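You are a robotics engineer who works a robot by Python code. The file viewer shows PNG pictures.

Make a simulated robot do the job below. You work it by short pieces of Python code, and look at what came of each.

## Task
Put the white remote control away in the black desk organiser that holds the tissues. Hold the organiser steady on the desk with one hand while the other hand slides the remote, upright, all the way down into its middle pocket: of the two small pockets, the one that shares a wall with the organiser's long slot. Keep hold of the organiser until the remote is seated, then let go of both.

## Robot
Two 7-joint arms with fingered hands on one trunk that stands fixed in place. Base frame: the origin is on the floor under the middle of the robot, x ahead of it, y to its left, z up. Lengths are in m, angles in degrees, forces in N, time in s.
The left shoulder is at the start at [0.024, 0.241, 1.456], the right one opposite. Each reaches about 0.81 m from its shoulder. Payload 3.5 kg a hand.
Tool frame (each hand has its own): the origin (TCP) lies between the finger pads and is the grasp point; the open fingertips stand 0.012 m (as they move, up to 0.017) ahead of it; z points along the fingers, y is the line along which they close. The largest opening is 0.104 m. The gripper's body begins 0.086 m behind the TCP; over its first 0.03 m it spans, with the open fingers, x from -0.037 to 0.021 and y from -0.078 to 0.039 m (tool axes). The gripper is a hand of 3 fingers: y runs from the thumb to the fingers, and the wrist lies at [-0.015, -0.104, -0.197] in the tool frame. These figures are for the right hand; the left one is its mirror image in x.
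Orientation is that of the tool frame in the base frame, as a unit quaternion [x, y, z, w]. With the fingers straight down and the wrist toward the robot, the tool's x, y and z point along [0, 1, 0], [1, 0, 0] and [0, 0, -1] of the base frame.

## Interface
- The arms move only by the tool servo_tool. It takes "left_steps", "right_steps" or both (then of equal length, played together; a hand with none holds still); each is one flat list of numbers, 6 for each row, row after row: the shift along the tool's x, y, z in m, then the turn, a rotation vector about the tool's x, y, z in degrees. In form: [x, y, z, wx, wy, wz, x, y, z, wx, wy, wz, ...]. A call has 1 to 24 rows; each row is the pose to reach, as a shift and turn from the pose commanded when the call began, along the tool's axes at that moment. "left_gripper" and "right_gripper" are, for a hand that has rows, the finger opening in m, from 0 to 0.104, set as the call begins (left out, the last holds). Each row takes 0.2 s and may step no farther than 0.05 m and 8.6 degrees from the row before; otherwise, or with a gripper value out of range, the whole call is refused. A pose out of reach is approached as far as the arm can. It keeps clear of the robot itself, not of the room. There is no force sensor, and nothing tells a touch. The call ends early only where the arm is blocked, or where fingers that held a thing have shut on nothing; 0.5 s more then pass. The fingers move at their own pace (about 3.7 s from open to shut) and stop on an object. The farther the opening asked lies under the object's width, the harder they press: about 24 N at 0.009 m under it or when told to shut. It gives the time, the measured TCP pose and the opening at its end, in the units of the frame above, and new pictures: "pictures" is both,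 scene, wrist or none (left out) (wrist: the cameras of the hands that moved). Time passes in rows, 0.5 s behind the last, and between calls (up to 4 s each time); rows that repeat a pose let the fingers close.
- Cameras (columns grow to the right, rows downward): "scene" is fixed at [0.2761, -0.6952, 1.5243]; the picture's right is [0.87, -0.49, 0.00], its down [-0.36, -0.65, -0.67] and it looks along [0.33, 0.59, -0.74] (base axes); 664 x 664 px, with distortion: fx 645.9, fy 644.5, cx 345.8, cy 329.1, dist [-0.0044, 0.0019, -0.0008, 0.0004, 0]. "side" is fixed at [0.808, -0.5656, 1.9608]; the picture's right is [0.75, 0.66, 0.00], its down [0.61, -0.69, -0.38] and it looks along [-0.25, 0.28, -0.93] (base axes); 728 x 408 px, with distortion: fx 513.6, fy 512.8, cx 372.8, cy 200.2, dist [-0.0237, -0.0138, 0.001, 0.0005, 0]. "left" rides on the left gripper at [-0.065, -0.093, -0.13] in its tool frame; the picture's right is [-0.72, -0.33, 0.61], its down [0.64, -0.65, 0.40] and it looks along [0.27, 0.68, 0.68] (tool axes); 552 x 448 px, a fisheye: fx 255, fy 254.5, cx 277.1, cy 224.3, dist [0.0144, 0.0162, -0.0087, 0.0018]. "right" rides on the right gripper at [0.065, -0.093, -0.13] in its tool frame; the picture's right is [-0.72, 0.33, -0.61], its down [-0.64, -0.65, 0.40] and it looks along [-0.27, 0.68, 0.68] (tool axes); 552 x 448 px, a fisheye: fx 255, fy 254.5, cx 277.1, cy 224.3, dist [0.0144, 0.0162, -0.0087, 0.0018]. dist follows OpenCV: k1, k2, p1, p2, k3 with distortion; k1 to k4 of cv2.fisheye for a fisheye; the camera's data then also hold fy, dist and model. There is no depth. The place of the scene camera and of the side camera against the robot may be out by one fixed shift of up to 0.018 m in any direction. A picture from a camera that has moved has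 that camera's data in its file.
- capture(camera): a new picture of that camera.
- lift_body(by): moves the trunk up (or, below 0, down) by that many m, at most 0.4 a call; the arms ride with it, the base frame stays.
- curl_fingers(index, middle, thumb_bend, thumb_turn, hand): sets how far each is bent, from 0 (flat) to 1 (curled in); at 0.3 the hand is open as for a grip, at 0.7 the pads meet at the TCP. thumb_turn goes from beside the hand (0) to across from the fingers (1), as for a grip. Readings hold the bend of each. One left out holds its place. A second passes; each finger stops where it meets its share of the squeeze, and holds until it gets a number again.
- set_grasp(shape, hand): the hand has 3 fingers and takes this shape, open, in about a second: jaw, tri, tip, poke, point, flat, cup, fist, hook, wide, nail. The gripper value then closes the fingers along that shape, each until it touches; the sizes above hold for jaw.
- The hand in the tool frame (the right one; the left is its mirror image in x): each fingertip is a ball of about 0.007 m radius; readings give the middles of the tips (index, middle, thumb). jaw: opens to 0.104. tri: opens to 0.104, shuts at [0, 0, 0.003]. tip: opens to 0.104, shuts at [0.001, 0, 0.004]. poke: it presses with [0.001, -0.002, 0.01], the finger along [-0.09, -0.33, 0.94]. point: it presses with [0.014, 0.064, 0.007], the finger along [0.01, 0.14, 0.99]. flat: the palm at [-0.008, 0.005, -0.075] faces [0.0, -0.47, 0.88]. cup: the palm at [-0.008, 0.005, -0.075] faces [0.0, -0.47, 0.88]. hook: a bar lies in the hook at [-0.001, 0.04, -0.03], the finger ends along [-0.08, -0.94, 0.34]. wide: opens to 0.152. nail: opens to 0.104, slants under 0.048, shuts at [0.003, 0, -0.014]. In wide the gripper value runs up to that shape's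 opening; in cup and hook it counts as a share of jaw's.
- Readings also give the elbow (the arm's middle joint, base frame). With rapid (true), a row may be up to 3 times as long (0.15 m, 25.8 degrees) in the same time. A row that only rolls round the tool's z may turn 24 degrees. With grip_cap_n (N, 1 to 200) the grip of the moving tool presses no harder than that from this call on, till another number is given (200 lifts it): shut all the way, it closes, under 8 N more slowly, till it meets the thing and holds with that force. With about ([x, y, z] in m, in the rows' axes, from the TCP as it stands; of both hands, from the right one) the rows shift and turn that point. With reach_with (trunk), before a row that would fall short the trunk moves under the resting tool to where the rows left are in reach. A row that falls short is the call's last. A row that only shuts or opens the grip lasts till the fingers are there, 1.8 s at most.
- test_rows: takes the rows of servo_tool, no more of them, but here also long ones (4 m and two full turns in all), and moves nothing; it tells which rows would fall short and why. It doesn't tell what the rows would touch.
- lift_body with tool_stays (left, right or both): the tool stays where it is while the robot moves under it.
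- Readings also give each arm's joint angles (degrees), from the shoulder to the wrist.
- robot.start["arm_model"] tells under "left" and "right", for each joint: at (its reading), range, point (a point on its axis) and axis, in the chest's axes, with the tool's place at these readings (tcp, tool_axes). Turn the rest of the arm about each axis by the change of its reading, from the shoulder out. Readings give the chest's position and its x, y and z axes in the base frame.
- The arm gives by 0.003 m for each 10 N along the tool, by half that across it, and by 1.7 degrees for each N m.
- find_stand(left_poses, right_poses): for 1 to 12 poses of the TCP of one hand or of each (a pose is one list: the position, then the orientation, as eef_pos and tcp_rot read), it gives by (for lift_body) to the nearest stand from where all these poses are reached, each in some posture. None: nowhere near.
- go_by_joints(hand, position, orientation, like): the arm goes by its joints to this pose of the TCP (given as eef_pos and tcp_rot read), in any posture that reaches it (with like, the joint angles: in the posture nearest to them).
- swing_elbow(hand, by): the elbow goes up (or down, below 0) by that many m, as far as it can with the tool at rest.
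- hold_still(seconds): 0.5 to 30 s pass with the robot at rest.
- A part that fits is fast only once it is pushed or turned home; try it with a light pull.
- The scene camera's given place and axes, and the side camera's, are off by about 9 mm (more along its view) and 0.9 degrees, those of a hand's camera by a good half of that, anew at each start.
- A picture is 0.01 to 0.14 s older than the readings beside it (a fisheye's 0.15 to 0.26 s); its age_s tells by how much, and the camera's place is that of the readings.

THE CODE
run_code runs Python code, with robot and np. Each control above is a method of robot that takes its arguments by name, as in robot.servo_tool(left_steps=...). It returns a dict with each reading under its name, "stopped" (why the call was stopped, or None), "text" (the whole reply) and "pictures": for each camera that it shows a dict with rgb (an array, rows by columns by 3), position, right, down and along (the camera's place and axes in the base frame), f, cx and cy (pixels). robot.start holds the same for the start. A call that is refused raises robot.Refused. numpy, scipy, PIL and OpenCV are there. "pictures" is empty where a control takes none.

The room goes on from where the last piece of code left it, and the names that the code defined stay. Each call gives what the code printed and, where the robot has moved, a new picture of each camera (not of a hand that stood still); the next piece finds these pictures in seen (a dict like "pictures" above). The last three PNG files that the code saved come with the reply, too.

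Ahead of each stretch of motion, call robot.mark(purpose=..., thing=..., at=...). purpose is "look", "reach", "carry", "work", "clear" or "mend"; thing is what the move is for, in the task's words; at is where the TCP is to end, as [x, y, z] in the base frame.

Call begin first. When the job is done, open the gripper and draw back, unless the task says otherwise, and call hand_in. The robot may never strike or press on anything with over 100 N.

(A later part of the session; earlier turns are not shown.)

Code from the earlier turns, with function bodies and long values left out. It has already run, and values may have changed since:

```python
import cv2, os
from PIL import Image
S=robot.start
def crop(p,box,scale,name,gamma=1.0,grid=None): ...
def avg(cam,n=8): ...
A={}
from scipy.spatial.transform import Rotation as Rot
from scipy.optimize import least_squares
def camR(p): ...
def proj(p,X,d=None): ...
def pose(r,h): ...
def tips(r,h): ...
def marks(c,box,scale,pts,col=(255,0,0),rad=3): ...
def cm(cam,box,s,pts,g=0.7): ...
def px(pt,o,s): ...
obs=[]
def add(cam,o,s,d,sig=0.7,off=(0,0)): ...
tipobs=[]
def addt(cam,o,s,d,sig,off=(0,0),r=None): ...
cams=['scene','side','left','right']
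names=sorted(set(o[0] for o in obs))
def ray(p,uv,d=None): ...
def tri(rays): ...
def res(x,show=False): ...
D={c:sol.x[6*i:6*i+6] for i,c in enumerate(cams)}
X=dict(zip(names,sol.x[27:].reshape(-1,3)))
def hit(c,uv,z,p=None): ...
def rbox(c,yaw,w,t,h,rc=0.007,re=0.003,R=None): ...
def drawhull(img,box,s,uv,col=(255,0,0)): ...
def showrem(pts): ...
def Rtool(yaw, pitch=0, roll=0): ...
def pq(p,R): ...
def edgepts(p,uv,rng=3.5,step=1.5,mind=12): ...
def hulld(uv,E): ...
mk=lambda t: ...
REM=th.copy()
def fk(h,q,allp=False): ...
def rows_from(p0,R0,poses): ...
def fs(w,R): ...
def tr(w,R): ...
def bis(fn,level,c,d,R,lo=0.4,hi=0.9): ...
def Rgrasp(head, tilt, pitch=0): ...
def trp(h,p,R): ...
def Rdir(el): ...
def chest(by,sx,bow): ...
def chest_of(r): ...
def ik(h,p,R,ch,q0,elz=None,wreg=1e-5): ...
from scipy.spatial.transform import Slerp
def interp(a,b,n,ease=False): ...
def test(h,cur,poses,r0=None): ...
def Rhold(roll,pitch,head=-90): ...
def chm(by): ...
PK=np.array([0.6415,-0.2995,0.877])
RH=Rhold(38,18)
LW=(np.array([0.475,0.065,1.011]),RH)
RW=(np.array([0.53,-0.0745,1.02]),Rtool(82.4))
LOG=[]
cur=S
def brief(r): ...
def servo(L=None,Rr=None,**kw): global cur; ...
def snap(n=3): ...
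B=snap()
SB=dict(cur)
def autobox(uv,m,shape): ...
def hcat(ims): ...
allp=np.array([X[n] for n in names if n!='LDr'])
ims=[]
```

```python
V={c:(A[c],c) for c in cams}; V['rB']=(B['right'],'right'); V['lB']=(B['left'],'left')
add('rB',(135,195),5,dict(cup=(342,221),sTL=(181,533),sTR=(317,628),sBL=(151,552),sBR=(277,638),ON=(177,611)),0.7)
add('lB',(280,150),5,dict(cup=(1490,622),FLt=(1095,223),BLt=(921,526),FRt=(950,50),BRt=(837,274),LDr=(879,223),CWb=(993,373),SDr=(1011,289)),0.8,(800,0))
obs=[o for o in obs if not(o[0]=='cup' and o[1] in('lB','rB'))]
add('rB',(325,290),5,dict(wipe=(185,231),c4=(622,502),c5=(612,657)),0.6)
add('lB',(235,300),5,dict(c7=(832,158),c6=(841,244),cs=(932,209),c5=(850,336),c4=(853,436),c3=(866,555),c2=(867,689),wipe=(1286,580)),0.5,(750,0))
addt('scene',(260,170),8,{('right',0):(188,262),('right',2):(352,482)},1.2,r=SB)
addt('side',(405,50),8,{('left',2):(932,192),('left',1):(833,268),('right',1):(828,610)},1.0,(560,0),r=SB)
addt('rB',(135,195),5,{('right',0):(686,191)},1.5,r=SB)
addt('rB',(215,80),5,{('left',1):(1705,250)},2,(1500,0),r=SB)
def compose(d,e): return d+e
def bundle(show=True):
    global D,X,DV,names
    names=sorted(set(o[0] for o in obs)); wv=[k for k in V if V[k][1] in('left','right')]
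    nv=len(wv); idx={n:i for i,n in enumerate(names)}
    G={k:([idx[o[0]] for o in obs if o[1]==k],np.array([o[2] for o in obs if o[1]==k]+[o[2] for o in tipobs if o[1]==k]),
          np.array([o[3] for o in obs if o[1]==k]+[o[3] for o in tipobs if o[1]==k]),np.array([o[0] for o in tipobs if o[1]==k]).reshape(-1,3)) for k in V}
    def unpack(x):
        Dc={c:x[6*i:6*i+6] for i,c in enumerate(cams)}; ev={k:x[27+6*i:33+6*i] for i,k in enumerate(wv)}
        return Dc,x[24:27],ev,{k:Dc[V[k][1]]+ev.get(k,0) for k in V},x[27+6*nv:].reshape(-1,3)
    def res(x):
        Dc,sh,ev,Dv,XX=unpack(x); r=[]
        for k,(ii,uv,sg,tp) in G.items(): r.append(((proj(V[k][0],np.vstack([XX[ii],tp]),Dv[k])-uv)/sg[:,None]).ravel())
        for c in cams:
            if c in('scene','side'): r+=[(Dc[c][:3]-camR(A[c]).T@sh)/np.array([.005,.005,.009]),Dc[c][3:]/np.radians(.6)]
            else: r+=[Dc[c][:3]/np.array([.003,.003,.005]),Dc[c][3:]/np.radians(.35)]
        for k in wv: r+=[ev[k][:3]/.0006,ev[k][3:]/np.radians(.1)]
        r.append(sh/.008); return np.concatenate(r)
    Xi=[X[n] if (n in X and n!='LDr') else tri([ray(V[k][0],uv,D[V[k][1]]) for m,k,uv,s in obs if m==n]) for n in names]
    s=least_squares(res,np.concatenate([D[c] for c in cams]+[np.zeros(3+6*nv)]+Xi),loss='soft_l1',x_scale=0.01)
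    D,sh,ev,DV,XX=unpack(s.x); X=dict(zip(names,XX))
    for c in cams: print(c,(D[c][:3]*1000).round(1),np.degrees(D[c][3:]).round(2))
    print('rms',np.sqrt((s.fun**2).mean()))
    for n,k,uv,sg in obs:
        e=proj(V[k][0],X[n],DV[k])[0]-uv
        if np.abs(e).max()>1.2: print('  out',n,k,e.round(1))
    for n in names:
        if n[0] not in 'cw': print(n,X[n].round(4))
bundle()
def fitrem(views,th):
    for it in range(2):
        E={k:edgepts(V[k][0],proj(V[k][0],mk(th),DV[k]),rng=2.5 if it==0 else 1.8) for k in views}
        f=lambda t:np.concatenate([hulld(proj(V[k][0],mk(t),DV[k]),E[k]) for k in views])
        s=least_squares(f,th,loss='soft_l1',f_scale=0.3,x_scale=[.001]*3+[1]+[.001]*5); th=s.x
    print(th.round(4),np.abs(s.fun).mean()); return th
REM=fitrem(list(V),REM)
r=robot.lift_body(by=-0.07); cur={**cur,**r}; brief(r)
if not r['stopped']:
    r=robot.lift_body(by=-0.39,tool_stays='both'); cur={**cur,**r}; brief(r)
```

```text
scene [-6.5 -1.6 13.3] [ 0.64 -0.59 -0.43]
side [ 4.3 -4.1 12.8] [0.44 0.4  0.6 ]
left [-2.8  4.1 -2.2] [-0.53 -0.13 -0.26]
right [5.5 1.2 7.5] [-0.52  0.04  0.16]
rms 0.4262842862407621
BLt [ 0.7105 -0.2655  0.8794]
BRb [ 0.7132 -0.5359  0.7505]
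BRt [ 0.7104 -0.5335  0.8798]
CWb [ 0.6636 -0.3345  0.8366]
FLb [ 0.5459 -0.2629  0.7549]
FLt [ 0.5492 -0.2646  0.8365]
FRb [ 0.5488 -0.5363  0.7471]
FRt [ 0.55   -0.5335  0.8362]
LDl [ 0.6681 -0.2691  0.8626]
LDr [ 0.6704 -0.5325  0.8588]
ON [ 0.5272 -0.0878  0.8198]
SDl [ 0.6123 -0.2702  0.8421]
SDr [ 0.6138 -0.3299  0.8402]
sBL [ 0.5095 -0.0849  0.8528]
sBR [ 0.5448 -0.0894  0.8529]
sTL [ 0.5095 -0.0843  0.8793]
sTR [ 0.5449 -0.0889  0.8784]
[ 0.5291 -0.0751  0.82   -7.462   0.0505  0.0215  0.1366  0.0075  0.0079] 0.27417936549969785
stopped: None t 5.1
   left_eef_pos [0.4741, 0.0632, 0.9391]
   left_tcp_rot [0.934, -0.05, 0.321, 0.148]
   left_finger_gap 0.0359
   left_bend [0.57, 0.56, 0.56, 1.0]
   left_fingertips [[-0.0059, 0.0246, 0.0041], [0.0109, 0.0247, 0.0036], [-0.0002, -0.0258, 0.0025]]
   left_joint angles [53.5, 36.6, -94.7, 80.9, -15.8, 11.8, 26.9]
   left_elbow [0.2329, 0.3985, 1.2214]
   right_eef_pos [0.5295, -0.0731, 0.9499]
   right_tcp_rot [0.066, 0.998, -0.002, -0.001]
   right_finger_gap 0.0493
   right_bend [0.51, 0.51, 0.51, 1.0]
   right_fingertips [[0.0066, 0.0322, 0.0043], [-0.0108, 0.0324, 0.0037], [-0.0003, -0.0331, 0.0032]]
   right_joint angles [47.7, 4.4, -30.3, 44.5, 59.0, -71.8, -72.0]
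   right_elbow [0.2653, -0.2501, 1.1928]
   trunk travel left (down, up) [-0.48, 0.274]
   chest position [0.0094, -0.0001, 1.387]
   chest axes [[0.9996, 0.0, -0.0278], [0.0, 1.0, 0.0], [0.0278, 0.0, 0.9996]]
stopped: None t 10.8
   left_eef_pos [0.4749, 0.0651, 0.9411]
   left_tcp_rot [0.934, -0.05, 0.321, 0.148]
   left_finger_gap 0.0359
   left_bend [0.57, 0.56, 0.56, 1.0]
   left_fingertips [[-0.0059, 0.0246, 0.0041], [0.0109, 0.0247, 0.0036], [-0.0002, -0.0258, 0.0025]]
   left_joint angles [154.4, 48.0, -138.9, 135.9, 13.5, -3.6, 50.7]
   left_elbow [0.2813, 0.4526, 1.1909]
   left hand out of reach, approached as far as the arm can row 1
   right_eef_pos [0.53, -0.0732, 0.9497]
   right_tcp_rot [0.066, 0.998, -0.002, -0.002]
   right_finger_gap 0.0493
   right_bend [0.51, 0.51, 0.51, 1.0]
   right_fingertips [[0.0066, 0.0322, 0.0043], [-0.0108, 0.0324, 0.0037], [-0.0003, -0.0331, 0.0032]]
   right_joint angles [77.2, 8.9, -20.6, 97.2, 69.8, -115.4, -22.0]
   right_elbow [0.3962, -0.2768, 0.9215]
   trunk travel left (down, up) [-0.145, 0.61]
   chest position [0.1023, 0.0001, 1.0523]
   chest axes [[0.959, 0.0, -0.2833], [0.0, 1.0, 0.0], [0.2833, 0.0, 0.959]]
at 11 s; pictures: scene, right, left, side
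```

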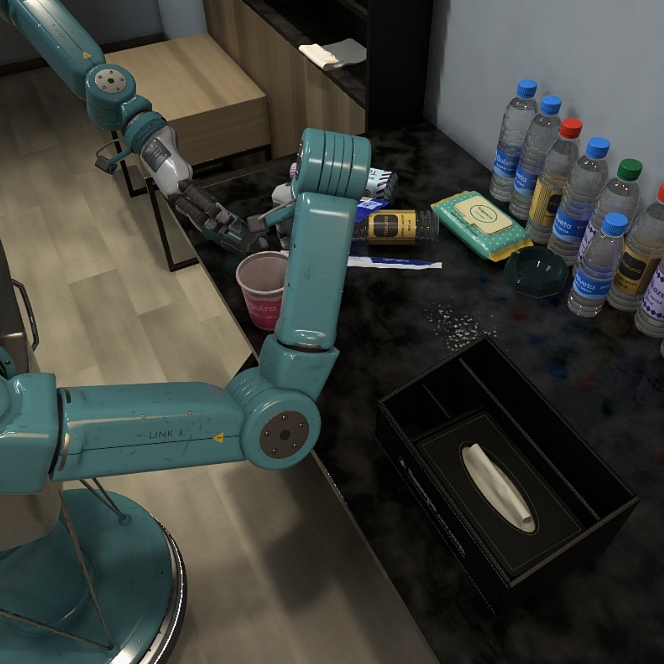

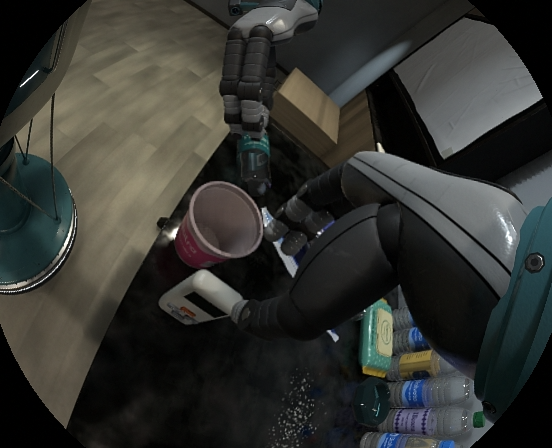

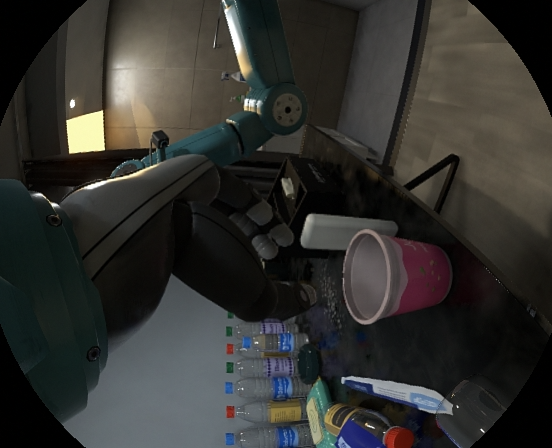

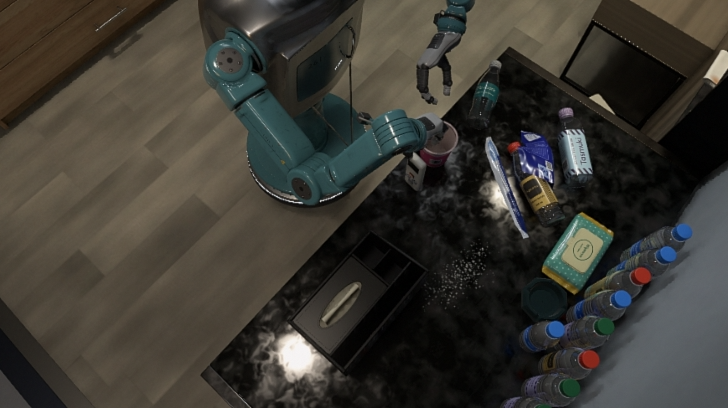

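```python
C=snap(); SC=dict(cur)
V['rC']=(C['right'],'right'); V['lC']=(C['left'],'left'); DV['rC']=D['right']; DV['lC']=D['left']
REM=fitrem(list(V),REM)
ims=[]
for c,b in (('right',(145,200,315,345)),('left',(260,140,460,325))):
    s=5; im=crop(C[c],b,s,'/tmp/t.jpg',0.55,20); drawhull(im,b,s,proj(C[c],mk(REM),D[c]))
    marks(im,b,s,proj(C[c],np.vstack([np.array(list(X.values())),tips(cur,c)]),D[c]),(0,255,0)); ims.append(im)
Image.fromarray(hcat(ims)).save('a.png')
PK=np.array([0.640,-0.2995,0.877]); HP=np.array([0.584,-0.265,0.832])
G=(np.array([0.5291,-0.0751,0.874]),Rtool(82.5))
c=pose(cur,'right')
up=(G[0]+[0,0,0.06],G[1]); hi=(PK+[0,0,0.135],Rtool(0))
print(test('right',c,interp(c,G,3)+interp(G,up,3)+interp(up,hi,11)+interp(hi,(PK,Rtool(0)),6)))
c=pose(cur,'left')
for rp in ((38,18),(35,15),(30,15),(35,10)):
    Rh=Rhold(*rp); pre=(HP+[0,0,0.05],Rh)
    print(rp,test('left',c,interp(c,pre,14)+interp(pre,(HP,Rh),4)+[(HP+[.01,-.01,-.005],Rh)]), ik('left',HP,Rh,chest_of(cur),np.array([90,-15,-80,60,60,-40,0.]),1.03))
```

```text
[ 0.5291 -0.0753  0.82   -7.6595  0.0502  0.0222  0.1363  0.0076  0.0081] 0.2904200701843763
every row is in reach
(38, 18) left hand would fall short: row 10, 11, 12, 13, 14, 15, 16, 17, 18, 19 (row 10: the arm would meet the other arm; short by 0.006 m and 0.0 degrees; the last pose is in re (array([ 103.90024121,  -11.55133038, -104.14780833,   65.41076579,   59.62862061,  -16.47241902,   -6.28513528]), np.float64(1.9488203909788994e-06), array([0.41083195, 0.15290728, 1.02665467]), array([ 0.50030722, -0.10465495,  0.96364764]))
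(35, 15) left hand would fall short: row 10, 11, 12, 13, 14, 15, 16, 17, 18, 19 (row 10: the arm would meet the other arm; short by 0.011 m and 0.0 degrees; the last pose is in re (array([ 103.67328388,  -13.01011799, -101.70862632,   62.9124296 ,   68.11836288,  -21.35101231,  -13.46399898]), np.float64(3.3716506282369544e-06), array([0.40842295, 0.14528536, 1.02681868]), array([ 0.50261754, -0.11299398,  0.97453671]))
(30, 15) left hand would fall short: row 10, 11, 12, 13, 14, 15, 16, 17, 18, 19 (row 10: the arm would meet the other arm; short by 0.022 m and 1.0 degrees; no clear posture reach (array([103.05836305, -13.77622785, -99.59520792,  58.94001509,  82.71330725, -23.31820554, -25.71279888]), np.float64(7.192991641418122e-06), array([0.4069109 , 0.14125704, 1.02486283]), array([ 0.5153405 , -0.11298648,  0.9810715 ]))
(35, 10) left hand would fall short: row 10, 11, 12, 13, 14, 15, 16, 17, 18, 19 (row 10: the arm would meet the other arm; short by 0.009 m and 0.0 degrees; no clear posture reach (array([103.48196438, -15.36276148, -99.38841713,  61.23239068,  65.20522561, -28.52243557, -11.73775988]), np.float64(1.9980267429148616e-06), array([0.40420854, 0.13335379, 1.02722459]), array([ 0.49537754, -0.12781571,  0.98488113]))
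at 11 s; pictures: scene, side, a.png
```

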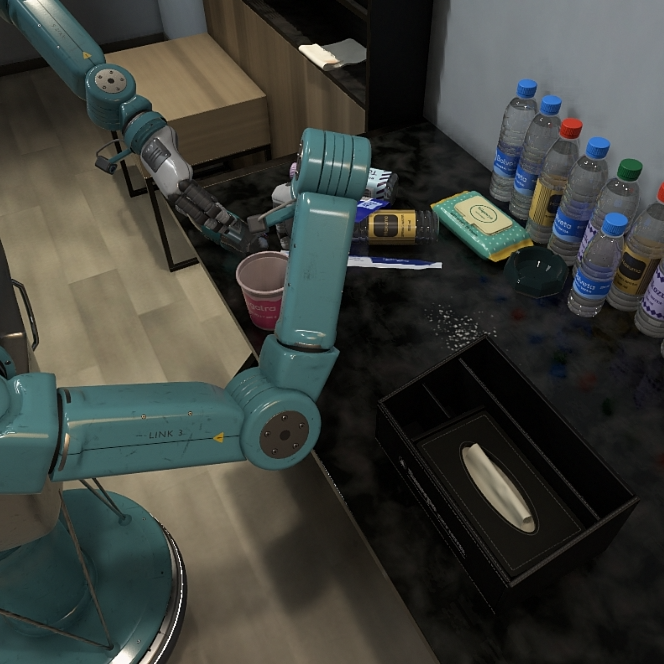

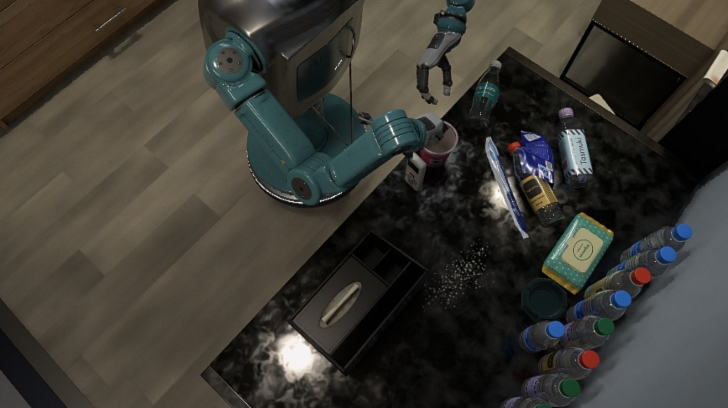

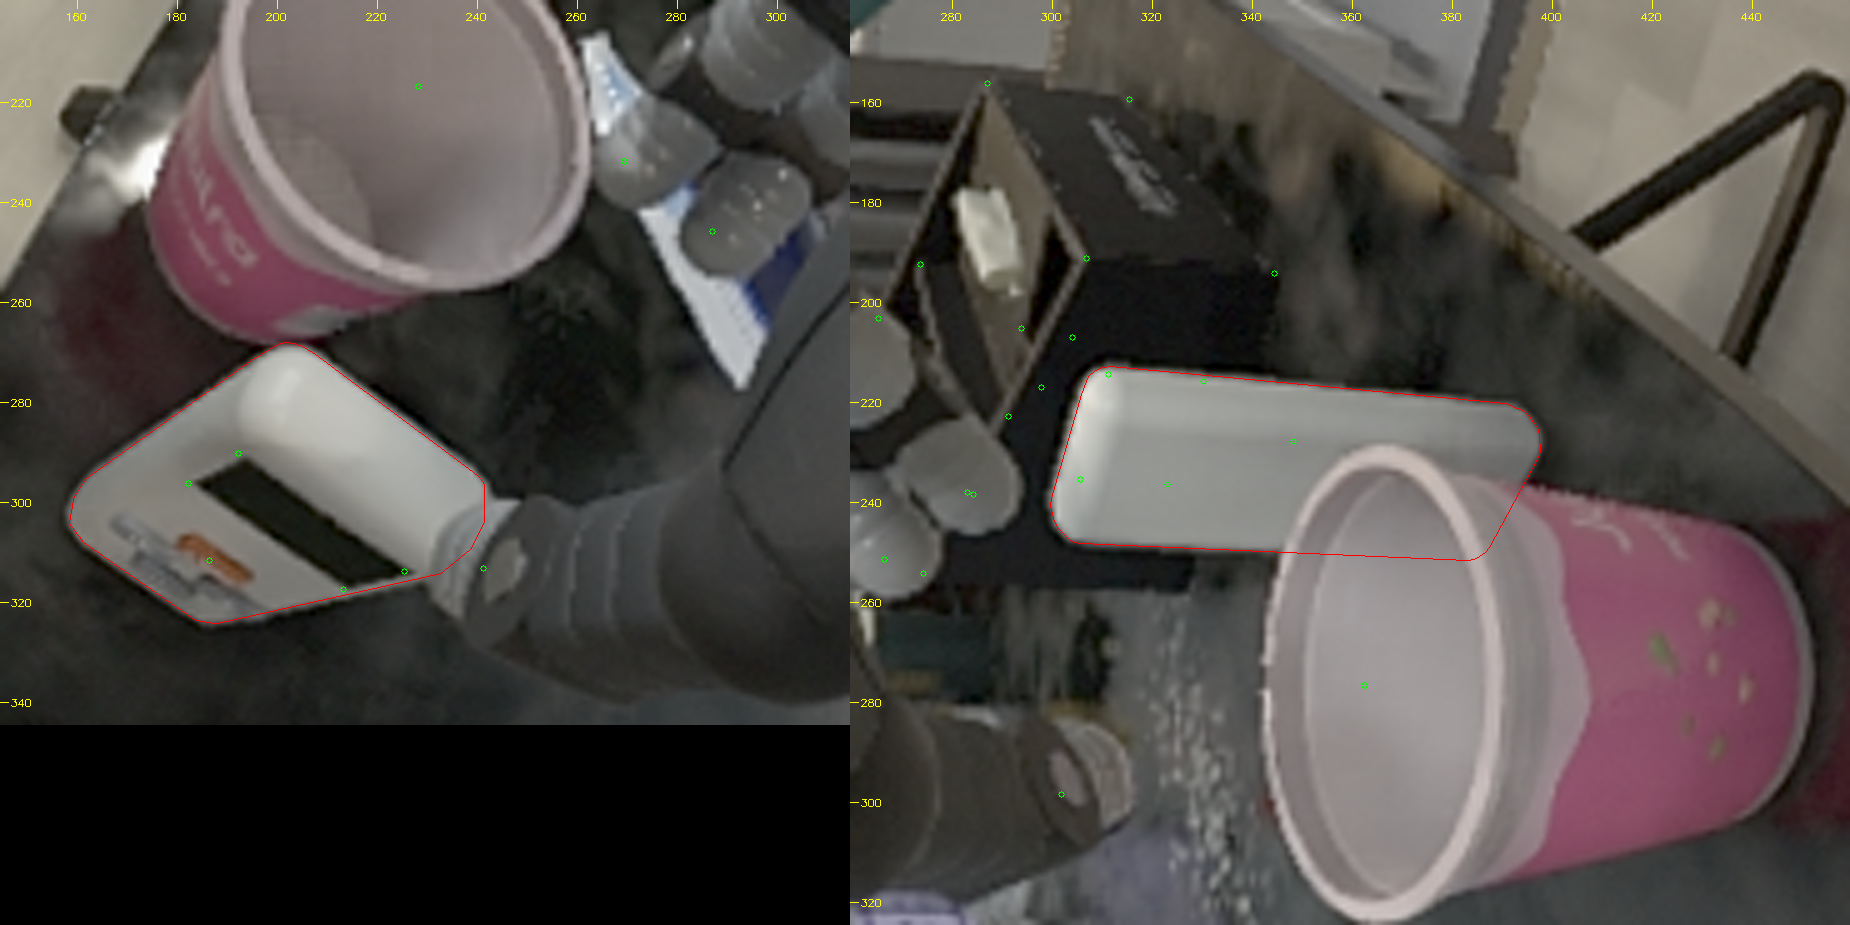

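```python
def test2(L,Rr):
    r=robot.test_rows(left_steps=rows_from(*pose(cur,'left'),L),right_steps=rows_from(*pose(cur,'right'),Rr)); return [l[:300] for l in r['text'].split('\n') if 'fingertips' not in l]
G=(np.array([0.5285,-0.0750,0.8755]),Rtool(82.4))
robot.mark(purpose='reach',thing='white remote control',at=G[0].tolist())
r=servo(None,interp(pose(cur,'right'),G,5,True),right_gripper=0.042)
Dd=snap(2)
ims=[]
for c,b in (('right',(175,200,325,345)),('left',(260,160,420,305))):
    s=6; im=crop(Dd[c],b,s,'/tmp/t.jpg',0.55,20); drawhull(im,b,s,proj(Dd[c],mk(REM),D[c]))
    marks(im,b,s,proj(Dd[c],tips(cur,'right'),D[c]),(0,255,0)); ims.append(im)
Image.fromarray(hcat(ims)).save('a.png')
t,R=pose(cur,'right'); print('remote top in tool',R.T@(REM[:3]+[0,0,REM[6]/2]-t))
```

```text
stopped: None t 12.1
   left_eef_pos [0.4749, 0.0651, 0.9409]
   left_tcp_rot [0.934, -0.05, 0.32, 0.148]
   left_finger_gap 0.0359
   left_bend [0.57, 0.56, 0.56, 1.0]
   left_fingertips [[-0.0059, 0.0246, 0.0041], [0.0109, 0.0247, 0.0036], [-0.0002, -0.0258, 0.0025]]
   left_joint angles [154.7, 48.0, -138.9, 136.0, 13.6, -3.6, 50.8]
   left_elbow [0.2812, 0.4506, 1.1913]
   right_eef_pos [0.5281, -0.0746, 0.8771]
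   right_tcp_rot [0.068, 0.998, 0.0, 0.002]
   right_finger_gap 0.0432
   right_bend [0.54, 0.54, 0.53, 1.0]
   right_fingertips [[0.0061, 0.028, 0.0047], [-0.0107, 0.0281, 0.0038], [-0.0003, -0.029, 0.0036]]
   right_joint angles [72.3, 21.9, -34.6, 101.3, 76.1, -97.4, -23.4]
   right_elbow [0.3729, -0.3422, 0.9022]
   right joints allow a turn about the tool's z of [210.0, -140.0]
   trunk travel left (down, up) [-0.145, 0.61]
   chest position [0.1023, -0.0008, 1.0505]
   chest axes [[0.9587, 0.0, -0.2843], [0.0, 1.0, 0.0], [0.2843, 0.0, 0.9587]]
remote top in tool [-0.00116872 -0.00049925 -0.01109918]
at 12 s; pictures: scene, right, side, a.png
```

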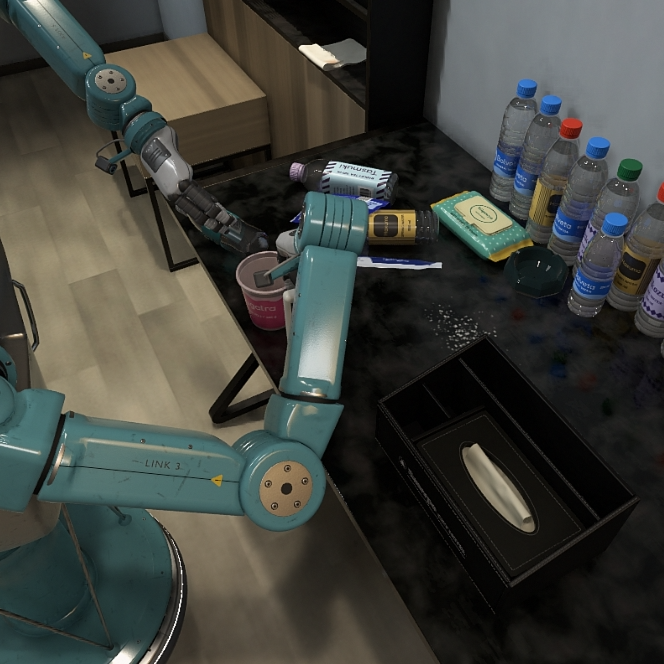

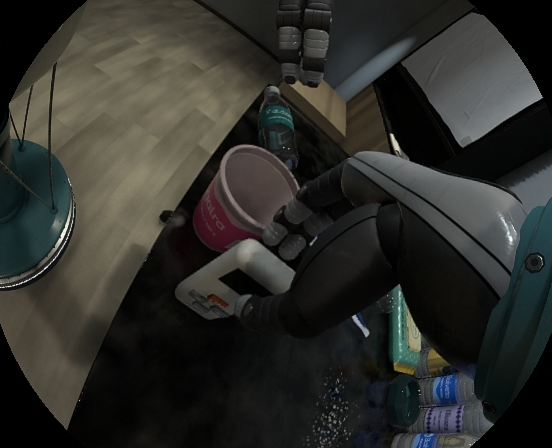

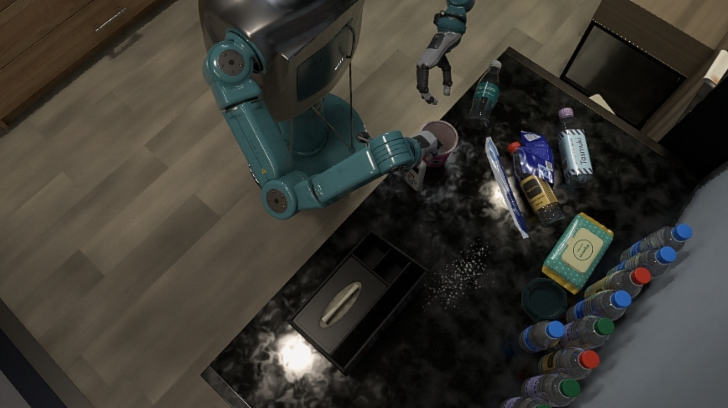

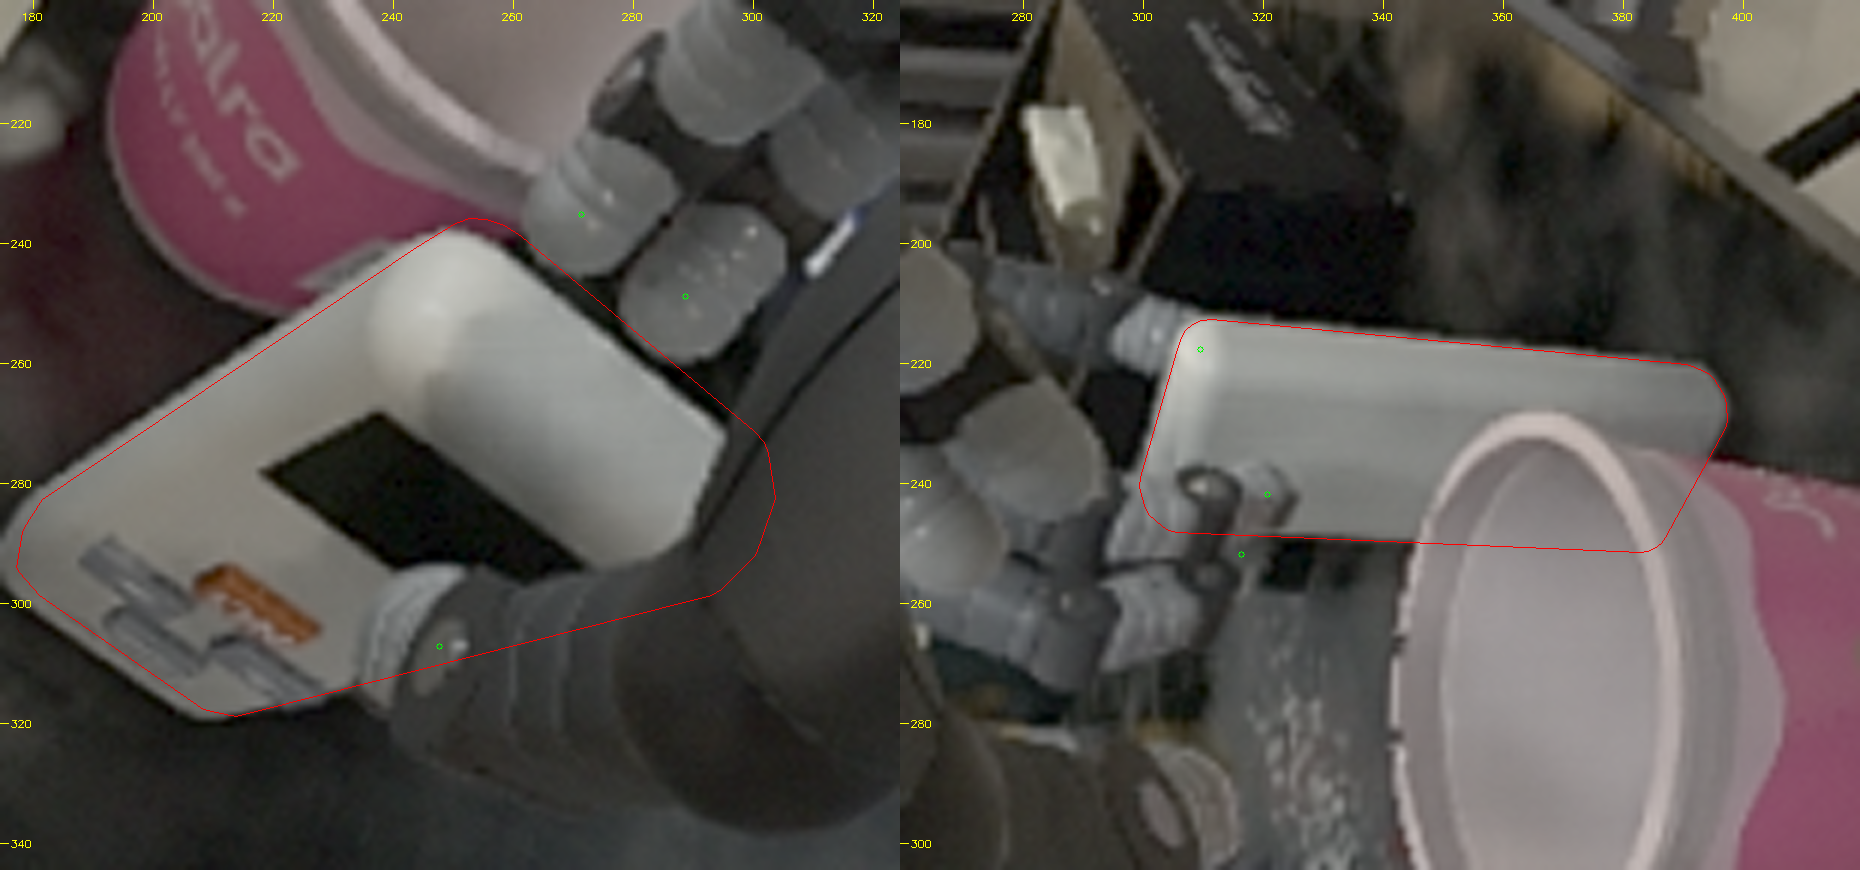

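```python
def raw(**kw):
    global cur
    r=robot.servo_tool(**kw); cur={**cur,**r}; LOG.append(r); brief(r); return r
SD=dict(cur)
r=raw(right_steps=[0,-0.001,0.0008,0,0,0]*7,right_gripper=0.0,grip_cap_n=15)
Ee=snap(2); SE=dict(cur)
ims=[]
for c,b in (('right',(165,200,325,345)),('left',(260,160,420,305))):
    s=6; im=crop(Ee[c],b,s,'/tmp/t.jpg',0.55,20); drawhull(im,b,s,proj(Ee[c],mk(REM),D[c]))
    marks(im,b,s,proj(Ee[c],tips(cur,'right'),D[c]),(0,255,0)); ims.append(im)
Image.fromarray(hcat(ims)).save('a.png')
t,R=pose(cur,'right'); print('remote top in tool',R.T@(REM[:3]+[0,0,REM[6]/2]-t))
```

```text
stopped: None t 14.0
   left_eef_pos [0.4748, 0.0652, 0.9409]
   left_tcp_rot [0.934, -0.05, 0.32, 0.148]
   left_finger_gap 0.0359
   left_bend [0.57, 0.56, 0.56, 1.0]
   left_fingertips [[-0.0059, 0.0246, 0.0041], [0.0109, 0.0247, 0.0036], [-0.0002, -0.0258, 0.0025]]
   left_joint angles [154.7, 48.0, -138.9, 136.0, 13.6, -3.6, 50.8]
   left_elbow [0.2812, 0.4506, 1.1913]
   right_eef_pos [0.5289, -0.0761, 0.8761]
   right_tcp_rot [0.068, 0.998, 0.001, 0.002]
   right_finger_gap 0.018
   right_bend [0.66, 0.65, 0.62, 1.0]
   right_fingertips [[0.0066, 0.0128, 0.0044], [-0.0103, 0.0141, 0.0041], [-0.0002, -0.0165, 0.0031]]
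   right_joint angles [72.1, 22.0, -34.5, 101.3, 76.1, -97.4, -23.7]
   right_elbow [0.3716, -0.3388, 0.9026]
   right joints allow a turn about the tool's z of [210.0, -140.0]
   trunk travel left (down, up) [-0.145, 0.61]
   chest position [0.1023, -0.0008, 1.0505]
   chest axes [[0.9587, 0.0, -0.2843], [0.0, 1.0, 0.0], [0.2843, 0.0, 0.9587]]
remote top in tool [-0.000175    0.00090279 -0.01210102]
at 14 s; pictures: scene, right, side, a.png
```

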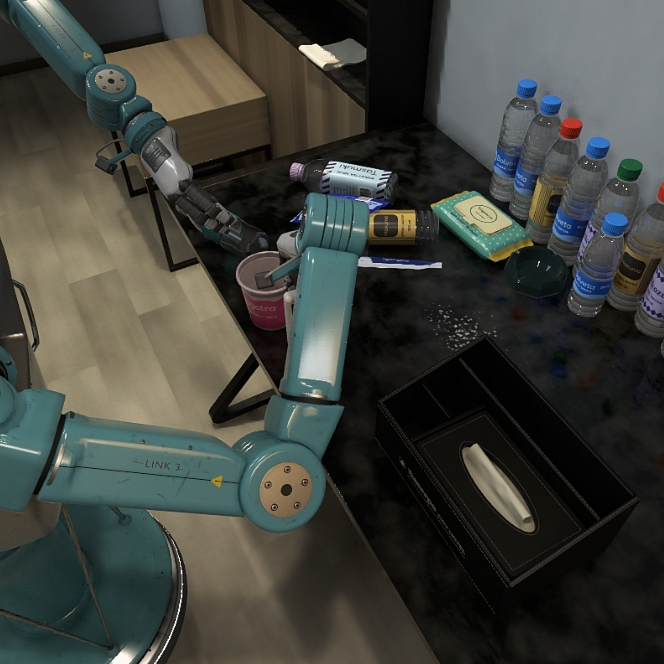

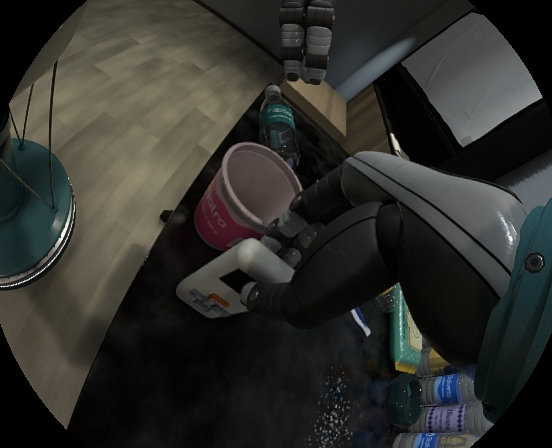

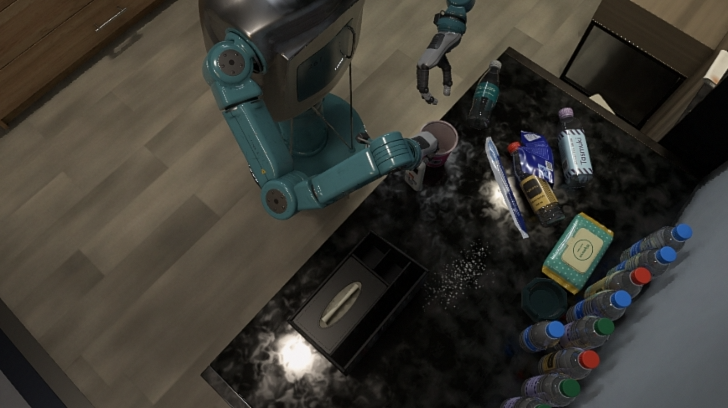

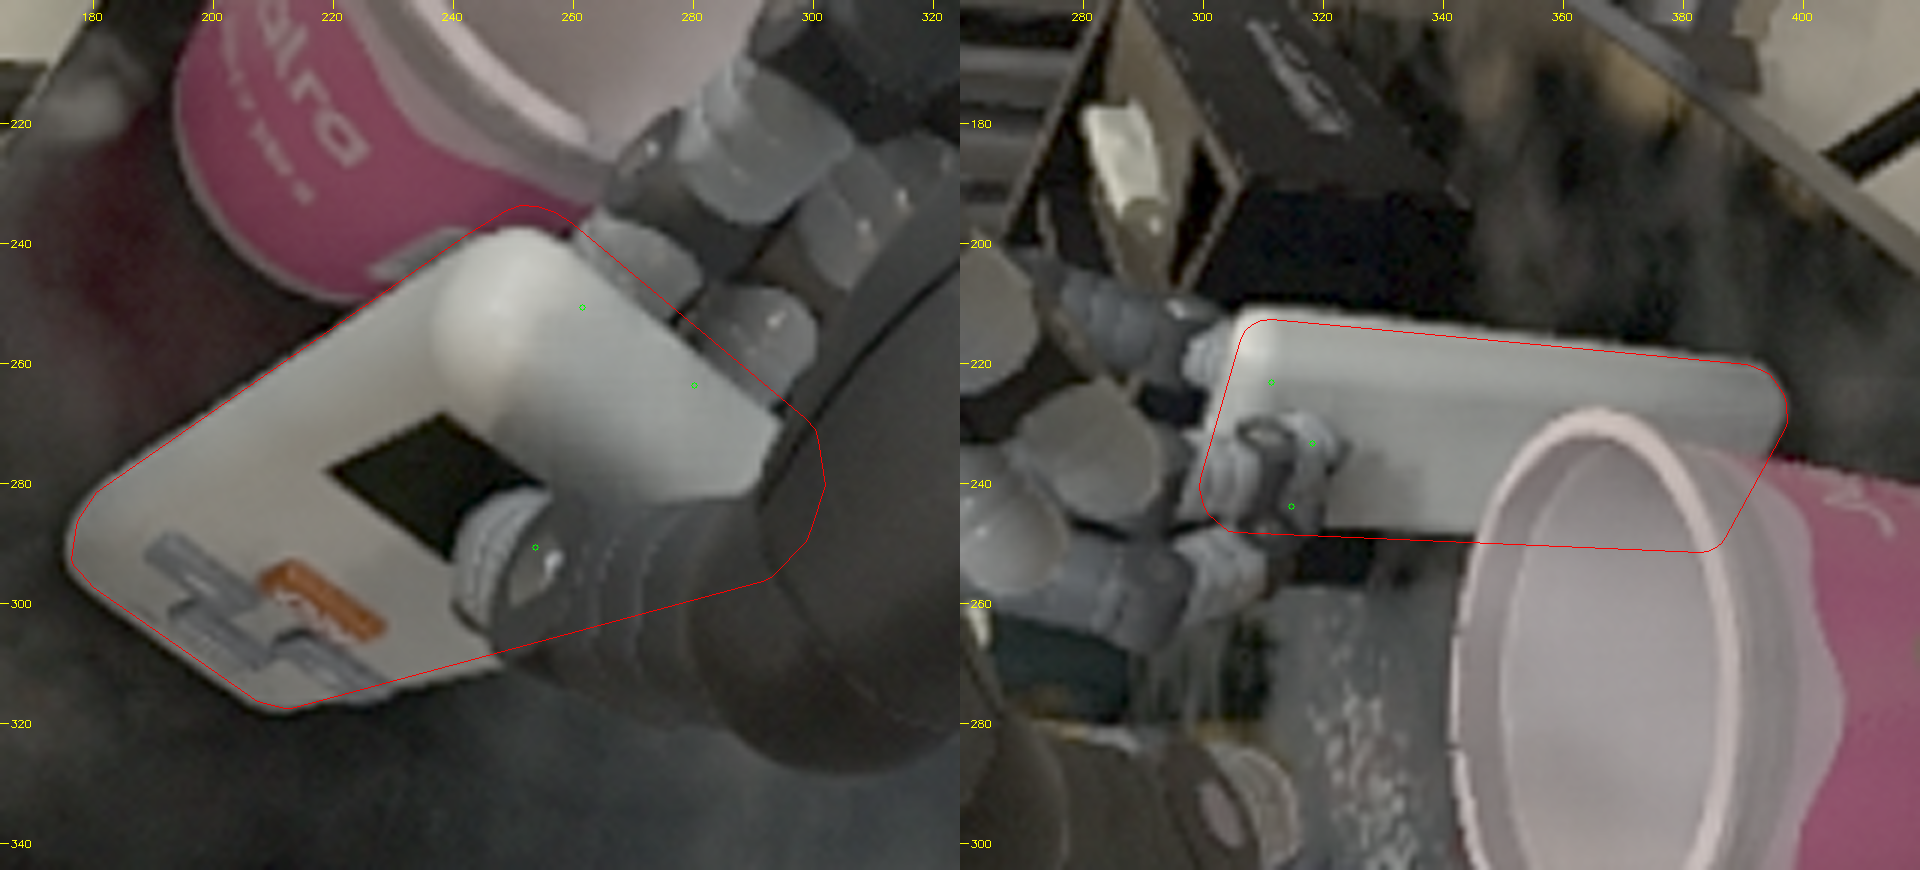

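```python
def ss(t): t=np.clip(t,0,1); return 3*t*t-2*t**3
def es(t): t=np.clip(t,0,1); return 0.4*t+0.6*ss(t)
n=20
cR=pose(cur,'right'); cL=pose(cur,'left')
HI=(np.array([0.640,-0.2995,1.012]),Rtool(0)); PRE=(np.array([0.577,-0.265,0.882]),RH)
slR=Slerp([0,1],Rot.from_matrix([cR[1],HI[1]])); slL=Slerp([0,1],Rot.from_matrix([cL[1],PRE[1]]))
Rr=[];L=[]
for i in range(1,n+1):
    u=es((i-2)/16); w=es(i/11)
    p=cR[0]+(HI[0]-cR[0])*np.array([u,u,w]); Rr.append((p,slR(u).as_matrix()))
    v=es((i-4)/16); L.append((cL[0]+(PRE[0]-cL[0])*np.array([v,v,v**2]),slL(v).as_matrix()))
for (pl,Rl),(pr,Rq) in zip(L,Rr):
    rem=rbox([0,0,0.056],0,0.05,0.022,0.137)@Rq.T+pr
    lh=np.array([[0,0.025,0.004],[0.011,0.025,0.004],[0,-.026,0],[0,0.04,-0.035],[0,0.035,-0.077],[0.01,0,-0.1],[0.015,-0.071,-0.153]])@Rl.T+pl
    rh=np.array([[0,0.015,0.004],[0,0.035,-0.035],[0,0.035,-0.077],[0.065,-0.093,-0.13],[0,-0.04,-0.06]])@Rq.T+pr
    dd=lambda a,b:np.linalg.norm(a[:,None]-b[None],axis=2).min()
    print(pr.round(3),'bottom',rem[:,2].min().round(3),'ymin',rem[:,1].min().round(3),pl.round(3),dd(lh,rem).round(3),dd(lh,rh).round(3))
print(test2(L+[(HP,RH)]*4,Rr+[HI]+interp(HI,(PK,Rtool(0)),3)))
```

```text
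[ 0.529 -0.076  0.883] bottom 0.758 ymin -0.09 [0.475 0.065 0.941] 0.121 0.097
[ 0.529 -0.076  0.893] bottom 0.769 ymin -0.09 [0.475 0.065 0.941] 0.117 0.099
[ 0.532 -0.083  0.906] bottom 0.781 ymin -0.098 [0.475 0.065 0.941] 0.119 0.106
[ 0.537 -0.093  0.92 ] bottom 0.796 ymin -0.109 [0.475 0.065 0.941] 0.125 0.119
[ 0.543 -0.105  0.936] bottom 0.811 ymin -0.123 [0.478 0.055 0.941] 0.124 0.125
[ 0.55  -0.119  0.952] bottom 0.827 ymin -0.138 [0.483 0.04  0.941] 0.124 0.133
[ 0.558 -0.135  0.968] bottom 0.843 ymin -0.156 [0.488 0.022 0.94 ] 0.124 0.14
[ 0.567 -0.152  0.982] bottom 0.858 ymin -0.174 [0.495 0.001 0.939] 0.124 0.141
[ 0.575 -0.17   0.995] bottom 0.87 ymin -0.193 [ 0.502 -0.022  0.937] 0.126 0.143
[ 0.584 -0.188  1.005] bottom 0.881 ymin -0.213 [ 0.51  -0.047  0.934] 0.122 0.145
[ 0.593 -0.206  1.012] bottom 0.887 ymin -0.232 [ 0.518 -0.073  0.931] 0.113 0.145
[ 0.602 -0.224  1.012] bottom 0.887 ymin -0.25 [ 0.526 -0.1    0.926] 0.104 0.143
[ 0.611 -0.24   1.012] bottom 0.887 ymin -0.267 [ 0.534 -0.127  0.921] 0.094 0.141
[ 0.618 -0.256  1.012] bottom 0.887 ymin -0.282 [ 0.542 -0.153  0.915] 0.085 0.14
[ 0.626 -0.27   1.012] bottom 0.887 ymin -0.296 [ 0.55  -0.178  0.909] 0.076 0.139
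[ 0.632 -0.283  1.012] bottom 0.887 ymin -0.308 [ 0.557 -0.201  0.903] 0.067 0.138
[ 0.636 -0.292  1.012] bottom 0.887 ymin -0.318 [ 0.564 -0.222  0.896] 0.061 0.138
[ 0.64  -0.3    1.012] bottom 0.888 ymin -0.324 [ 0.569 -0.24   0.891] 0.055 0.138
[ 0.64  -0.3    1.012] bottom 0.888 ymin -0.324 [ 0.574 -0.255  0.886] 0.049 0.137
[ 0.64  -0.3    1.012] bottom 0.888 ymin -0.324 [ 0.577 -0.265  0.882] 0.047 0.137
['every row is in reach']
at 14 s; pictures: scene, side
```

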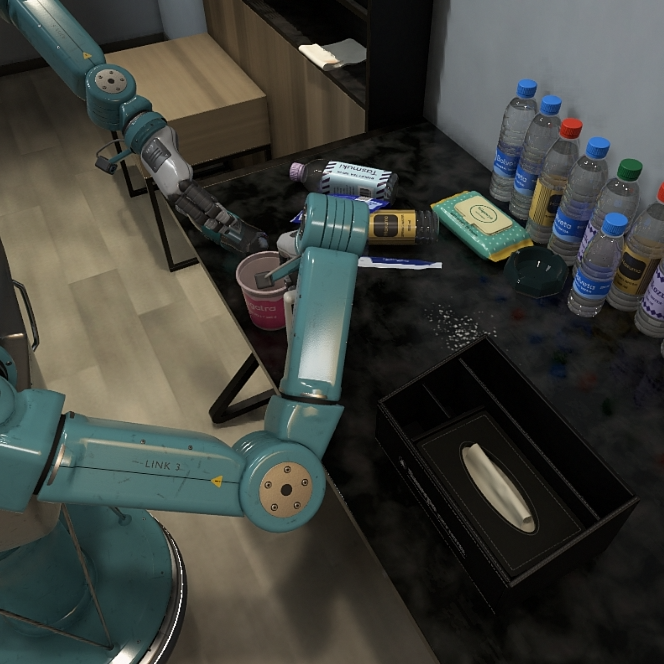

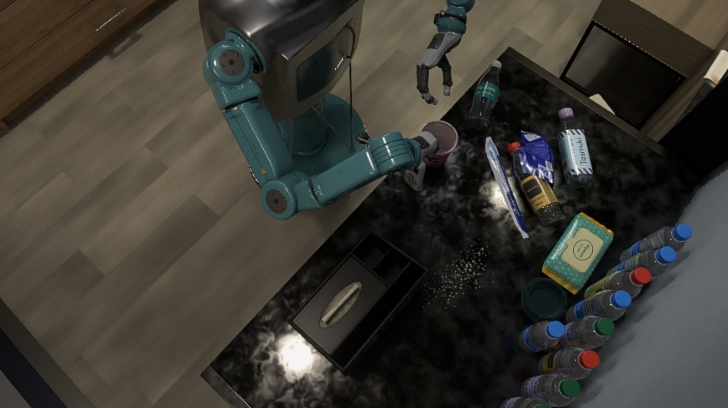

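```python
robot.mark(purpose='carry',thing='white remote control',at=HI[0].tolist())
r=servo(L,Rr)
F=snap(3); SF=dict(cur)
def orgwire(dx=0,dy=0,yaw=0):
    zt=lambda x:0.8365+(x-0.5495)/(0.7105-0.5495)*0.043
    segs=[([0.5492,-0.2648,zt(.5495)],[0.7105,-0.2652,zt(.7105)]),([0.7105,-0.2652,zt(.7105)],[0.7104,-0.5335,zt(.7105)]),
          ([0.7104,-0.5335,zt(.7105)],[0.55,-0.5335,zt(.5495)]),([0.55,-0.5335,zt(.5495)],[0.5492,-0.2648,zt(.5495)]),
          ([0.6685,-0.268,0.8626],[0.6685,-0.531,0.8626]),([0.613,-0.268,0.841],[0.613,-0.331,0.841]),([0.553,-0.3345,0.8366],[0.666,-0.3345,0.8366])]
    Rz=Rot.from_euler('z',yaw,degrees=True).as_matrix(); c=np.array([0.64,-0.3,0])
    return [(np.linspace(a,b,15)-c)@Rz.T+c+[dx,dy,0] for a,b in segs]
def drawl(im,b,s,uv,col=(0,255,255)):
    cv2.polylines(im,[np.round((uv-np.array(b[:2])+.5)*s).astype(np.int32)],False,col,1)
INH=np.array([0,-0.001,0.056,0,0,0.])
def rempts(r,inh):
    t,R=pose(r,'right'); return rbox(t+R@inh[:3],0,*REM[4:9],R=R@Rot.from_rotvec(inh[3:]).as_matrix())
def view(Fs,r,bs,name,wire=None,g=0.5,ov=True):
    ims=[]
    for c,b,s in bs:
        im=crop(Fs[c],b,s,'/tmp/t.jpg',g,20)
        if ov:
            drawhull(im,b,s,proj(Fs[c],rempts(r,INH),D[c]))
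            for sg in (wire or orgwire()): drawl(im,b,s,proj(Fs[c],sg,D[c]))
            marks(im,b,s,proj(Fs[c],np.vstack([tips(r,'right'),tips(r,'left')]),D[c]),(0,255,0))
        ims.append(im)
    Image.fromarray(hcat(ims)).save(name)
view(F,cur,[('right',(130,215,310,375),6)],'a.png')
view(F,cur,[('left',(150,150,390,350),5)],'b.png')
view(F,cur,[('scene',(360,290,510,450),5),('side',(350,200,450,300),8)],'c.png')
```

```text
stopped: None t 18.4
   left_eef_pos [0.5753, -0.266, 0.8786]
   left_tcp_rot [0.935, -0.05, 0.32, 0.148]
   left_finger_gap 0.0359
   left_bend [0.57, 0.56, 0.56, 1.0]
   left_fingertips [[-0.0059, 0.0246, 0.0041], [0.0109, 0.0247, 0.0036], [-0.0002, -0.0258, 0.0025]]
   left_joint angles [126.0, -17.1, -124.0, 69.6, 31.6, -4.7, 52.6]
   left_elbow [0.3925, 0.1292, 1.1252]
   right_eef_pos [0.6412, -0.3015, 1.0097]
   right_tcp_rot [0.706, 0.708, -0.001, -0.001]
   right_finger_gap 0.0159
   right_bend [0.66, 0.65, 0.63, 1.0]
   right_fingertips [[0.0066, 0.0128, 0.0044], [-0.0103, 0.0141, 0.0041], [-0.0004, -0.0183, 0.0026]]
   right_joint angles [94.4, 40.6, -37.1, 89.6, 54.1, -103.0, 27.5]
   right_elbow [0.3618, -0.4227, 1.0178]
   left joints allow a turn about the tool's z of [10.0, -80.0]
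   right joints allow a turn about the tool's z of [110.0, -90.0]
   trunk travel left (down, up) [-0.145, 0.61]
   chest position [0.1017, -0.0004, 1.0521]
   chest axes [[0.9591, 0.0, -0.283], [0.0, 1.0, 0.0001], [0.283, -0.0001, 0.9591]]
at 18 s; pictures: scene, right, left, side, a.png, b.png, c.png
```

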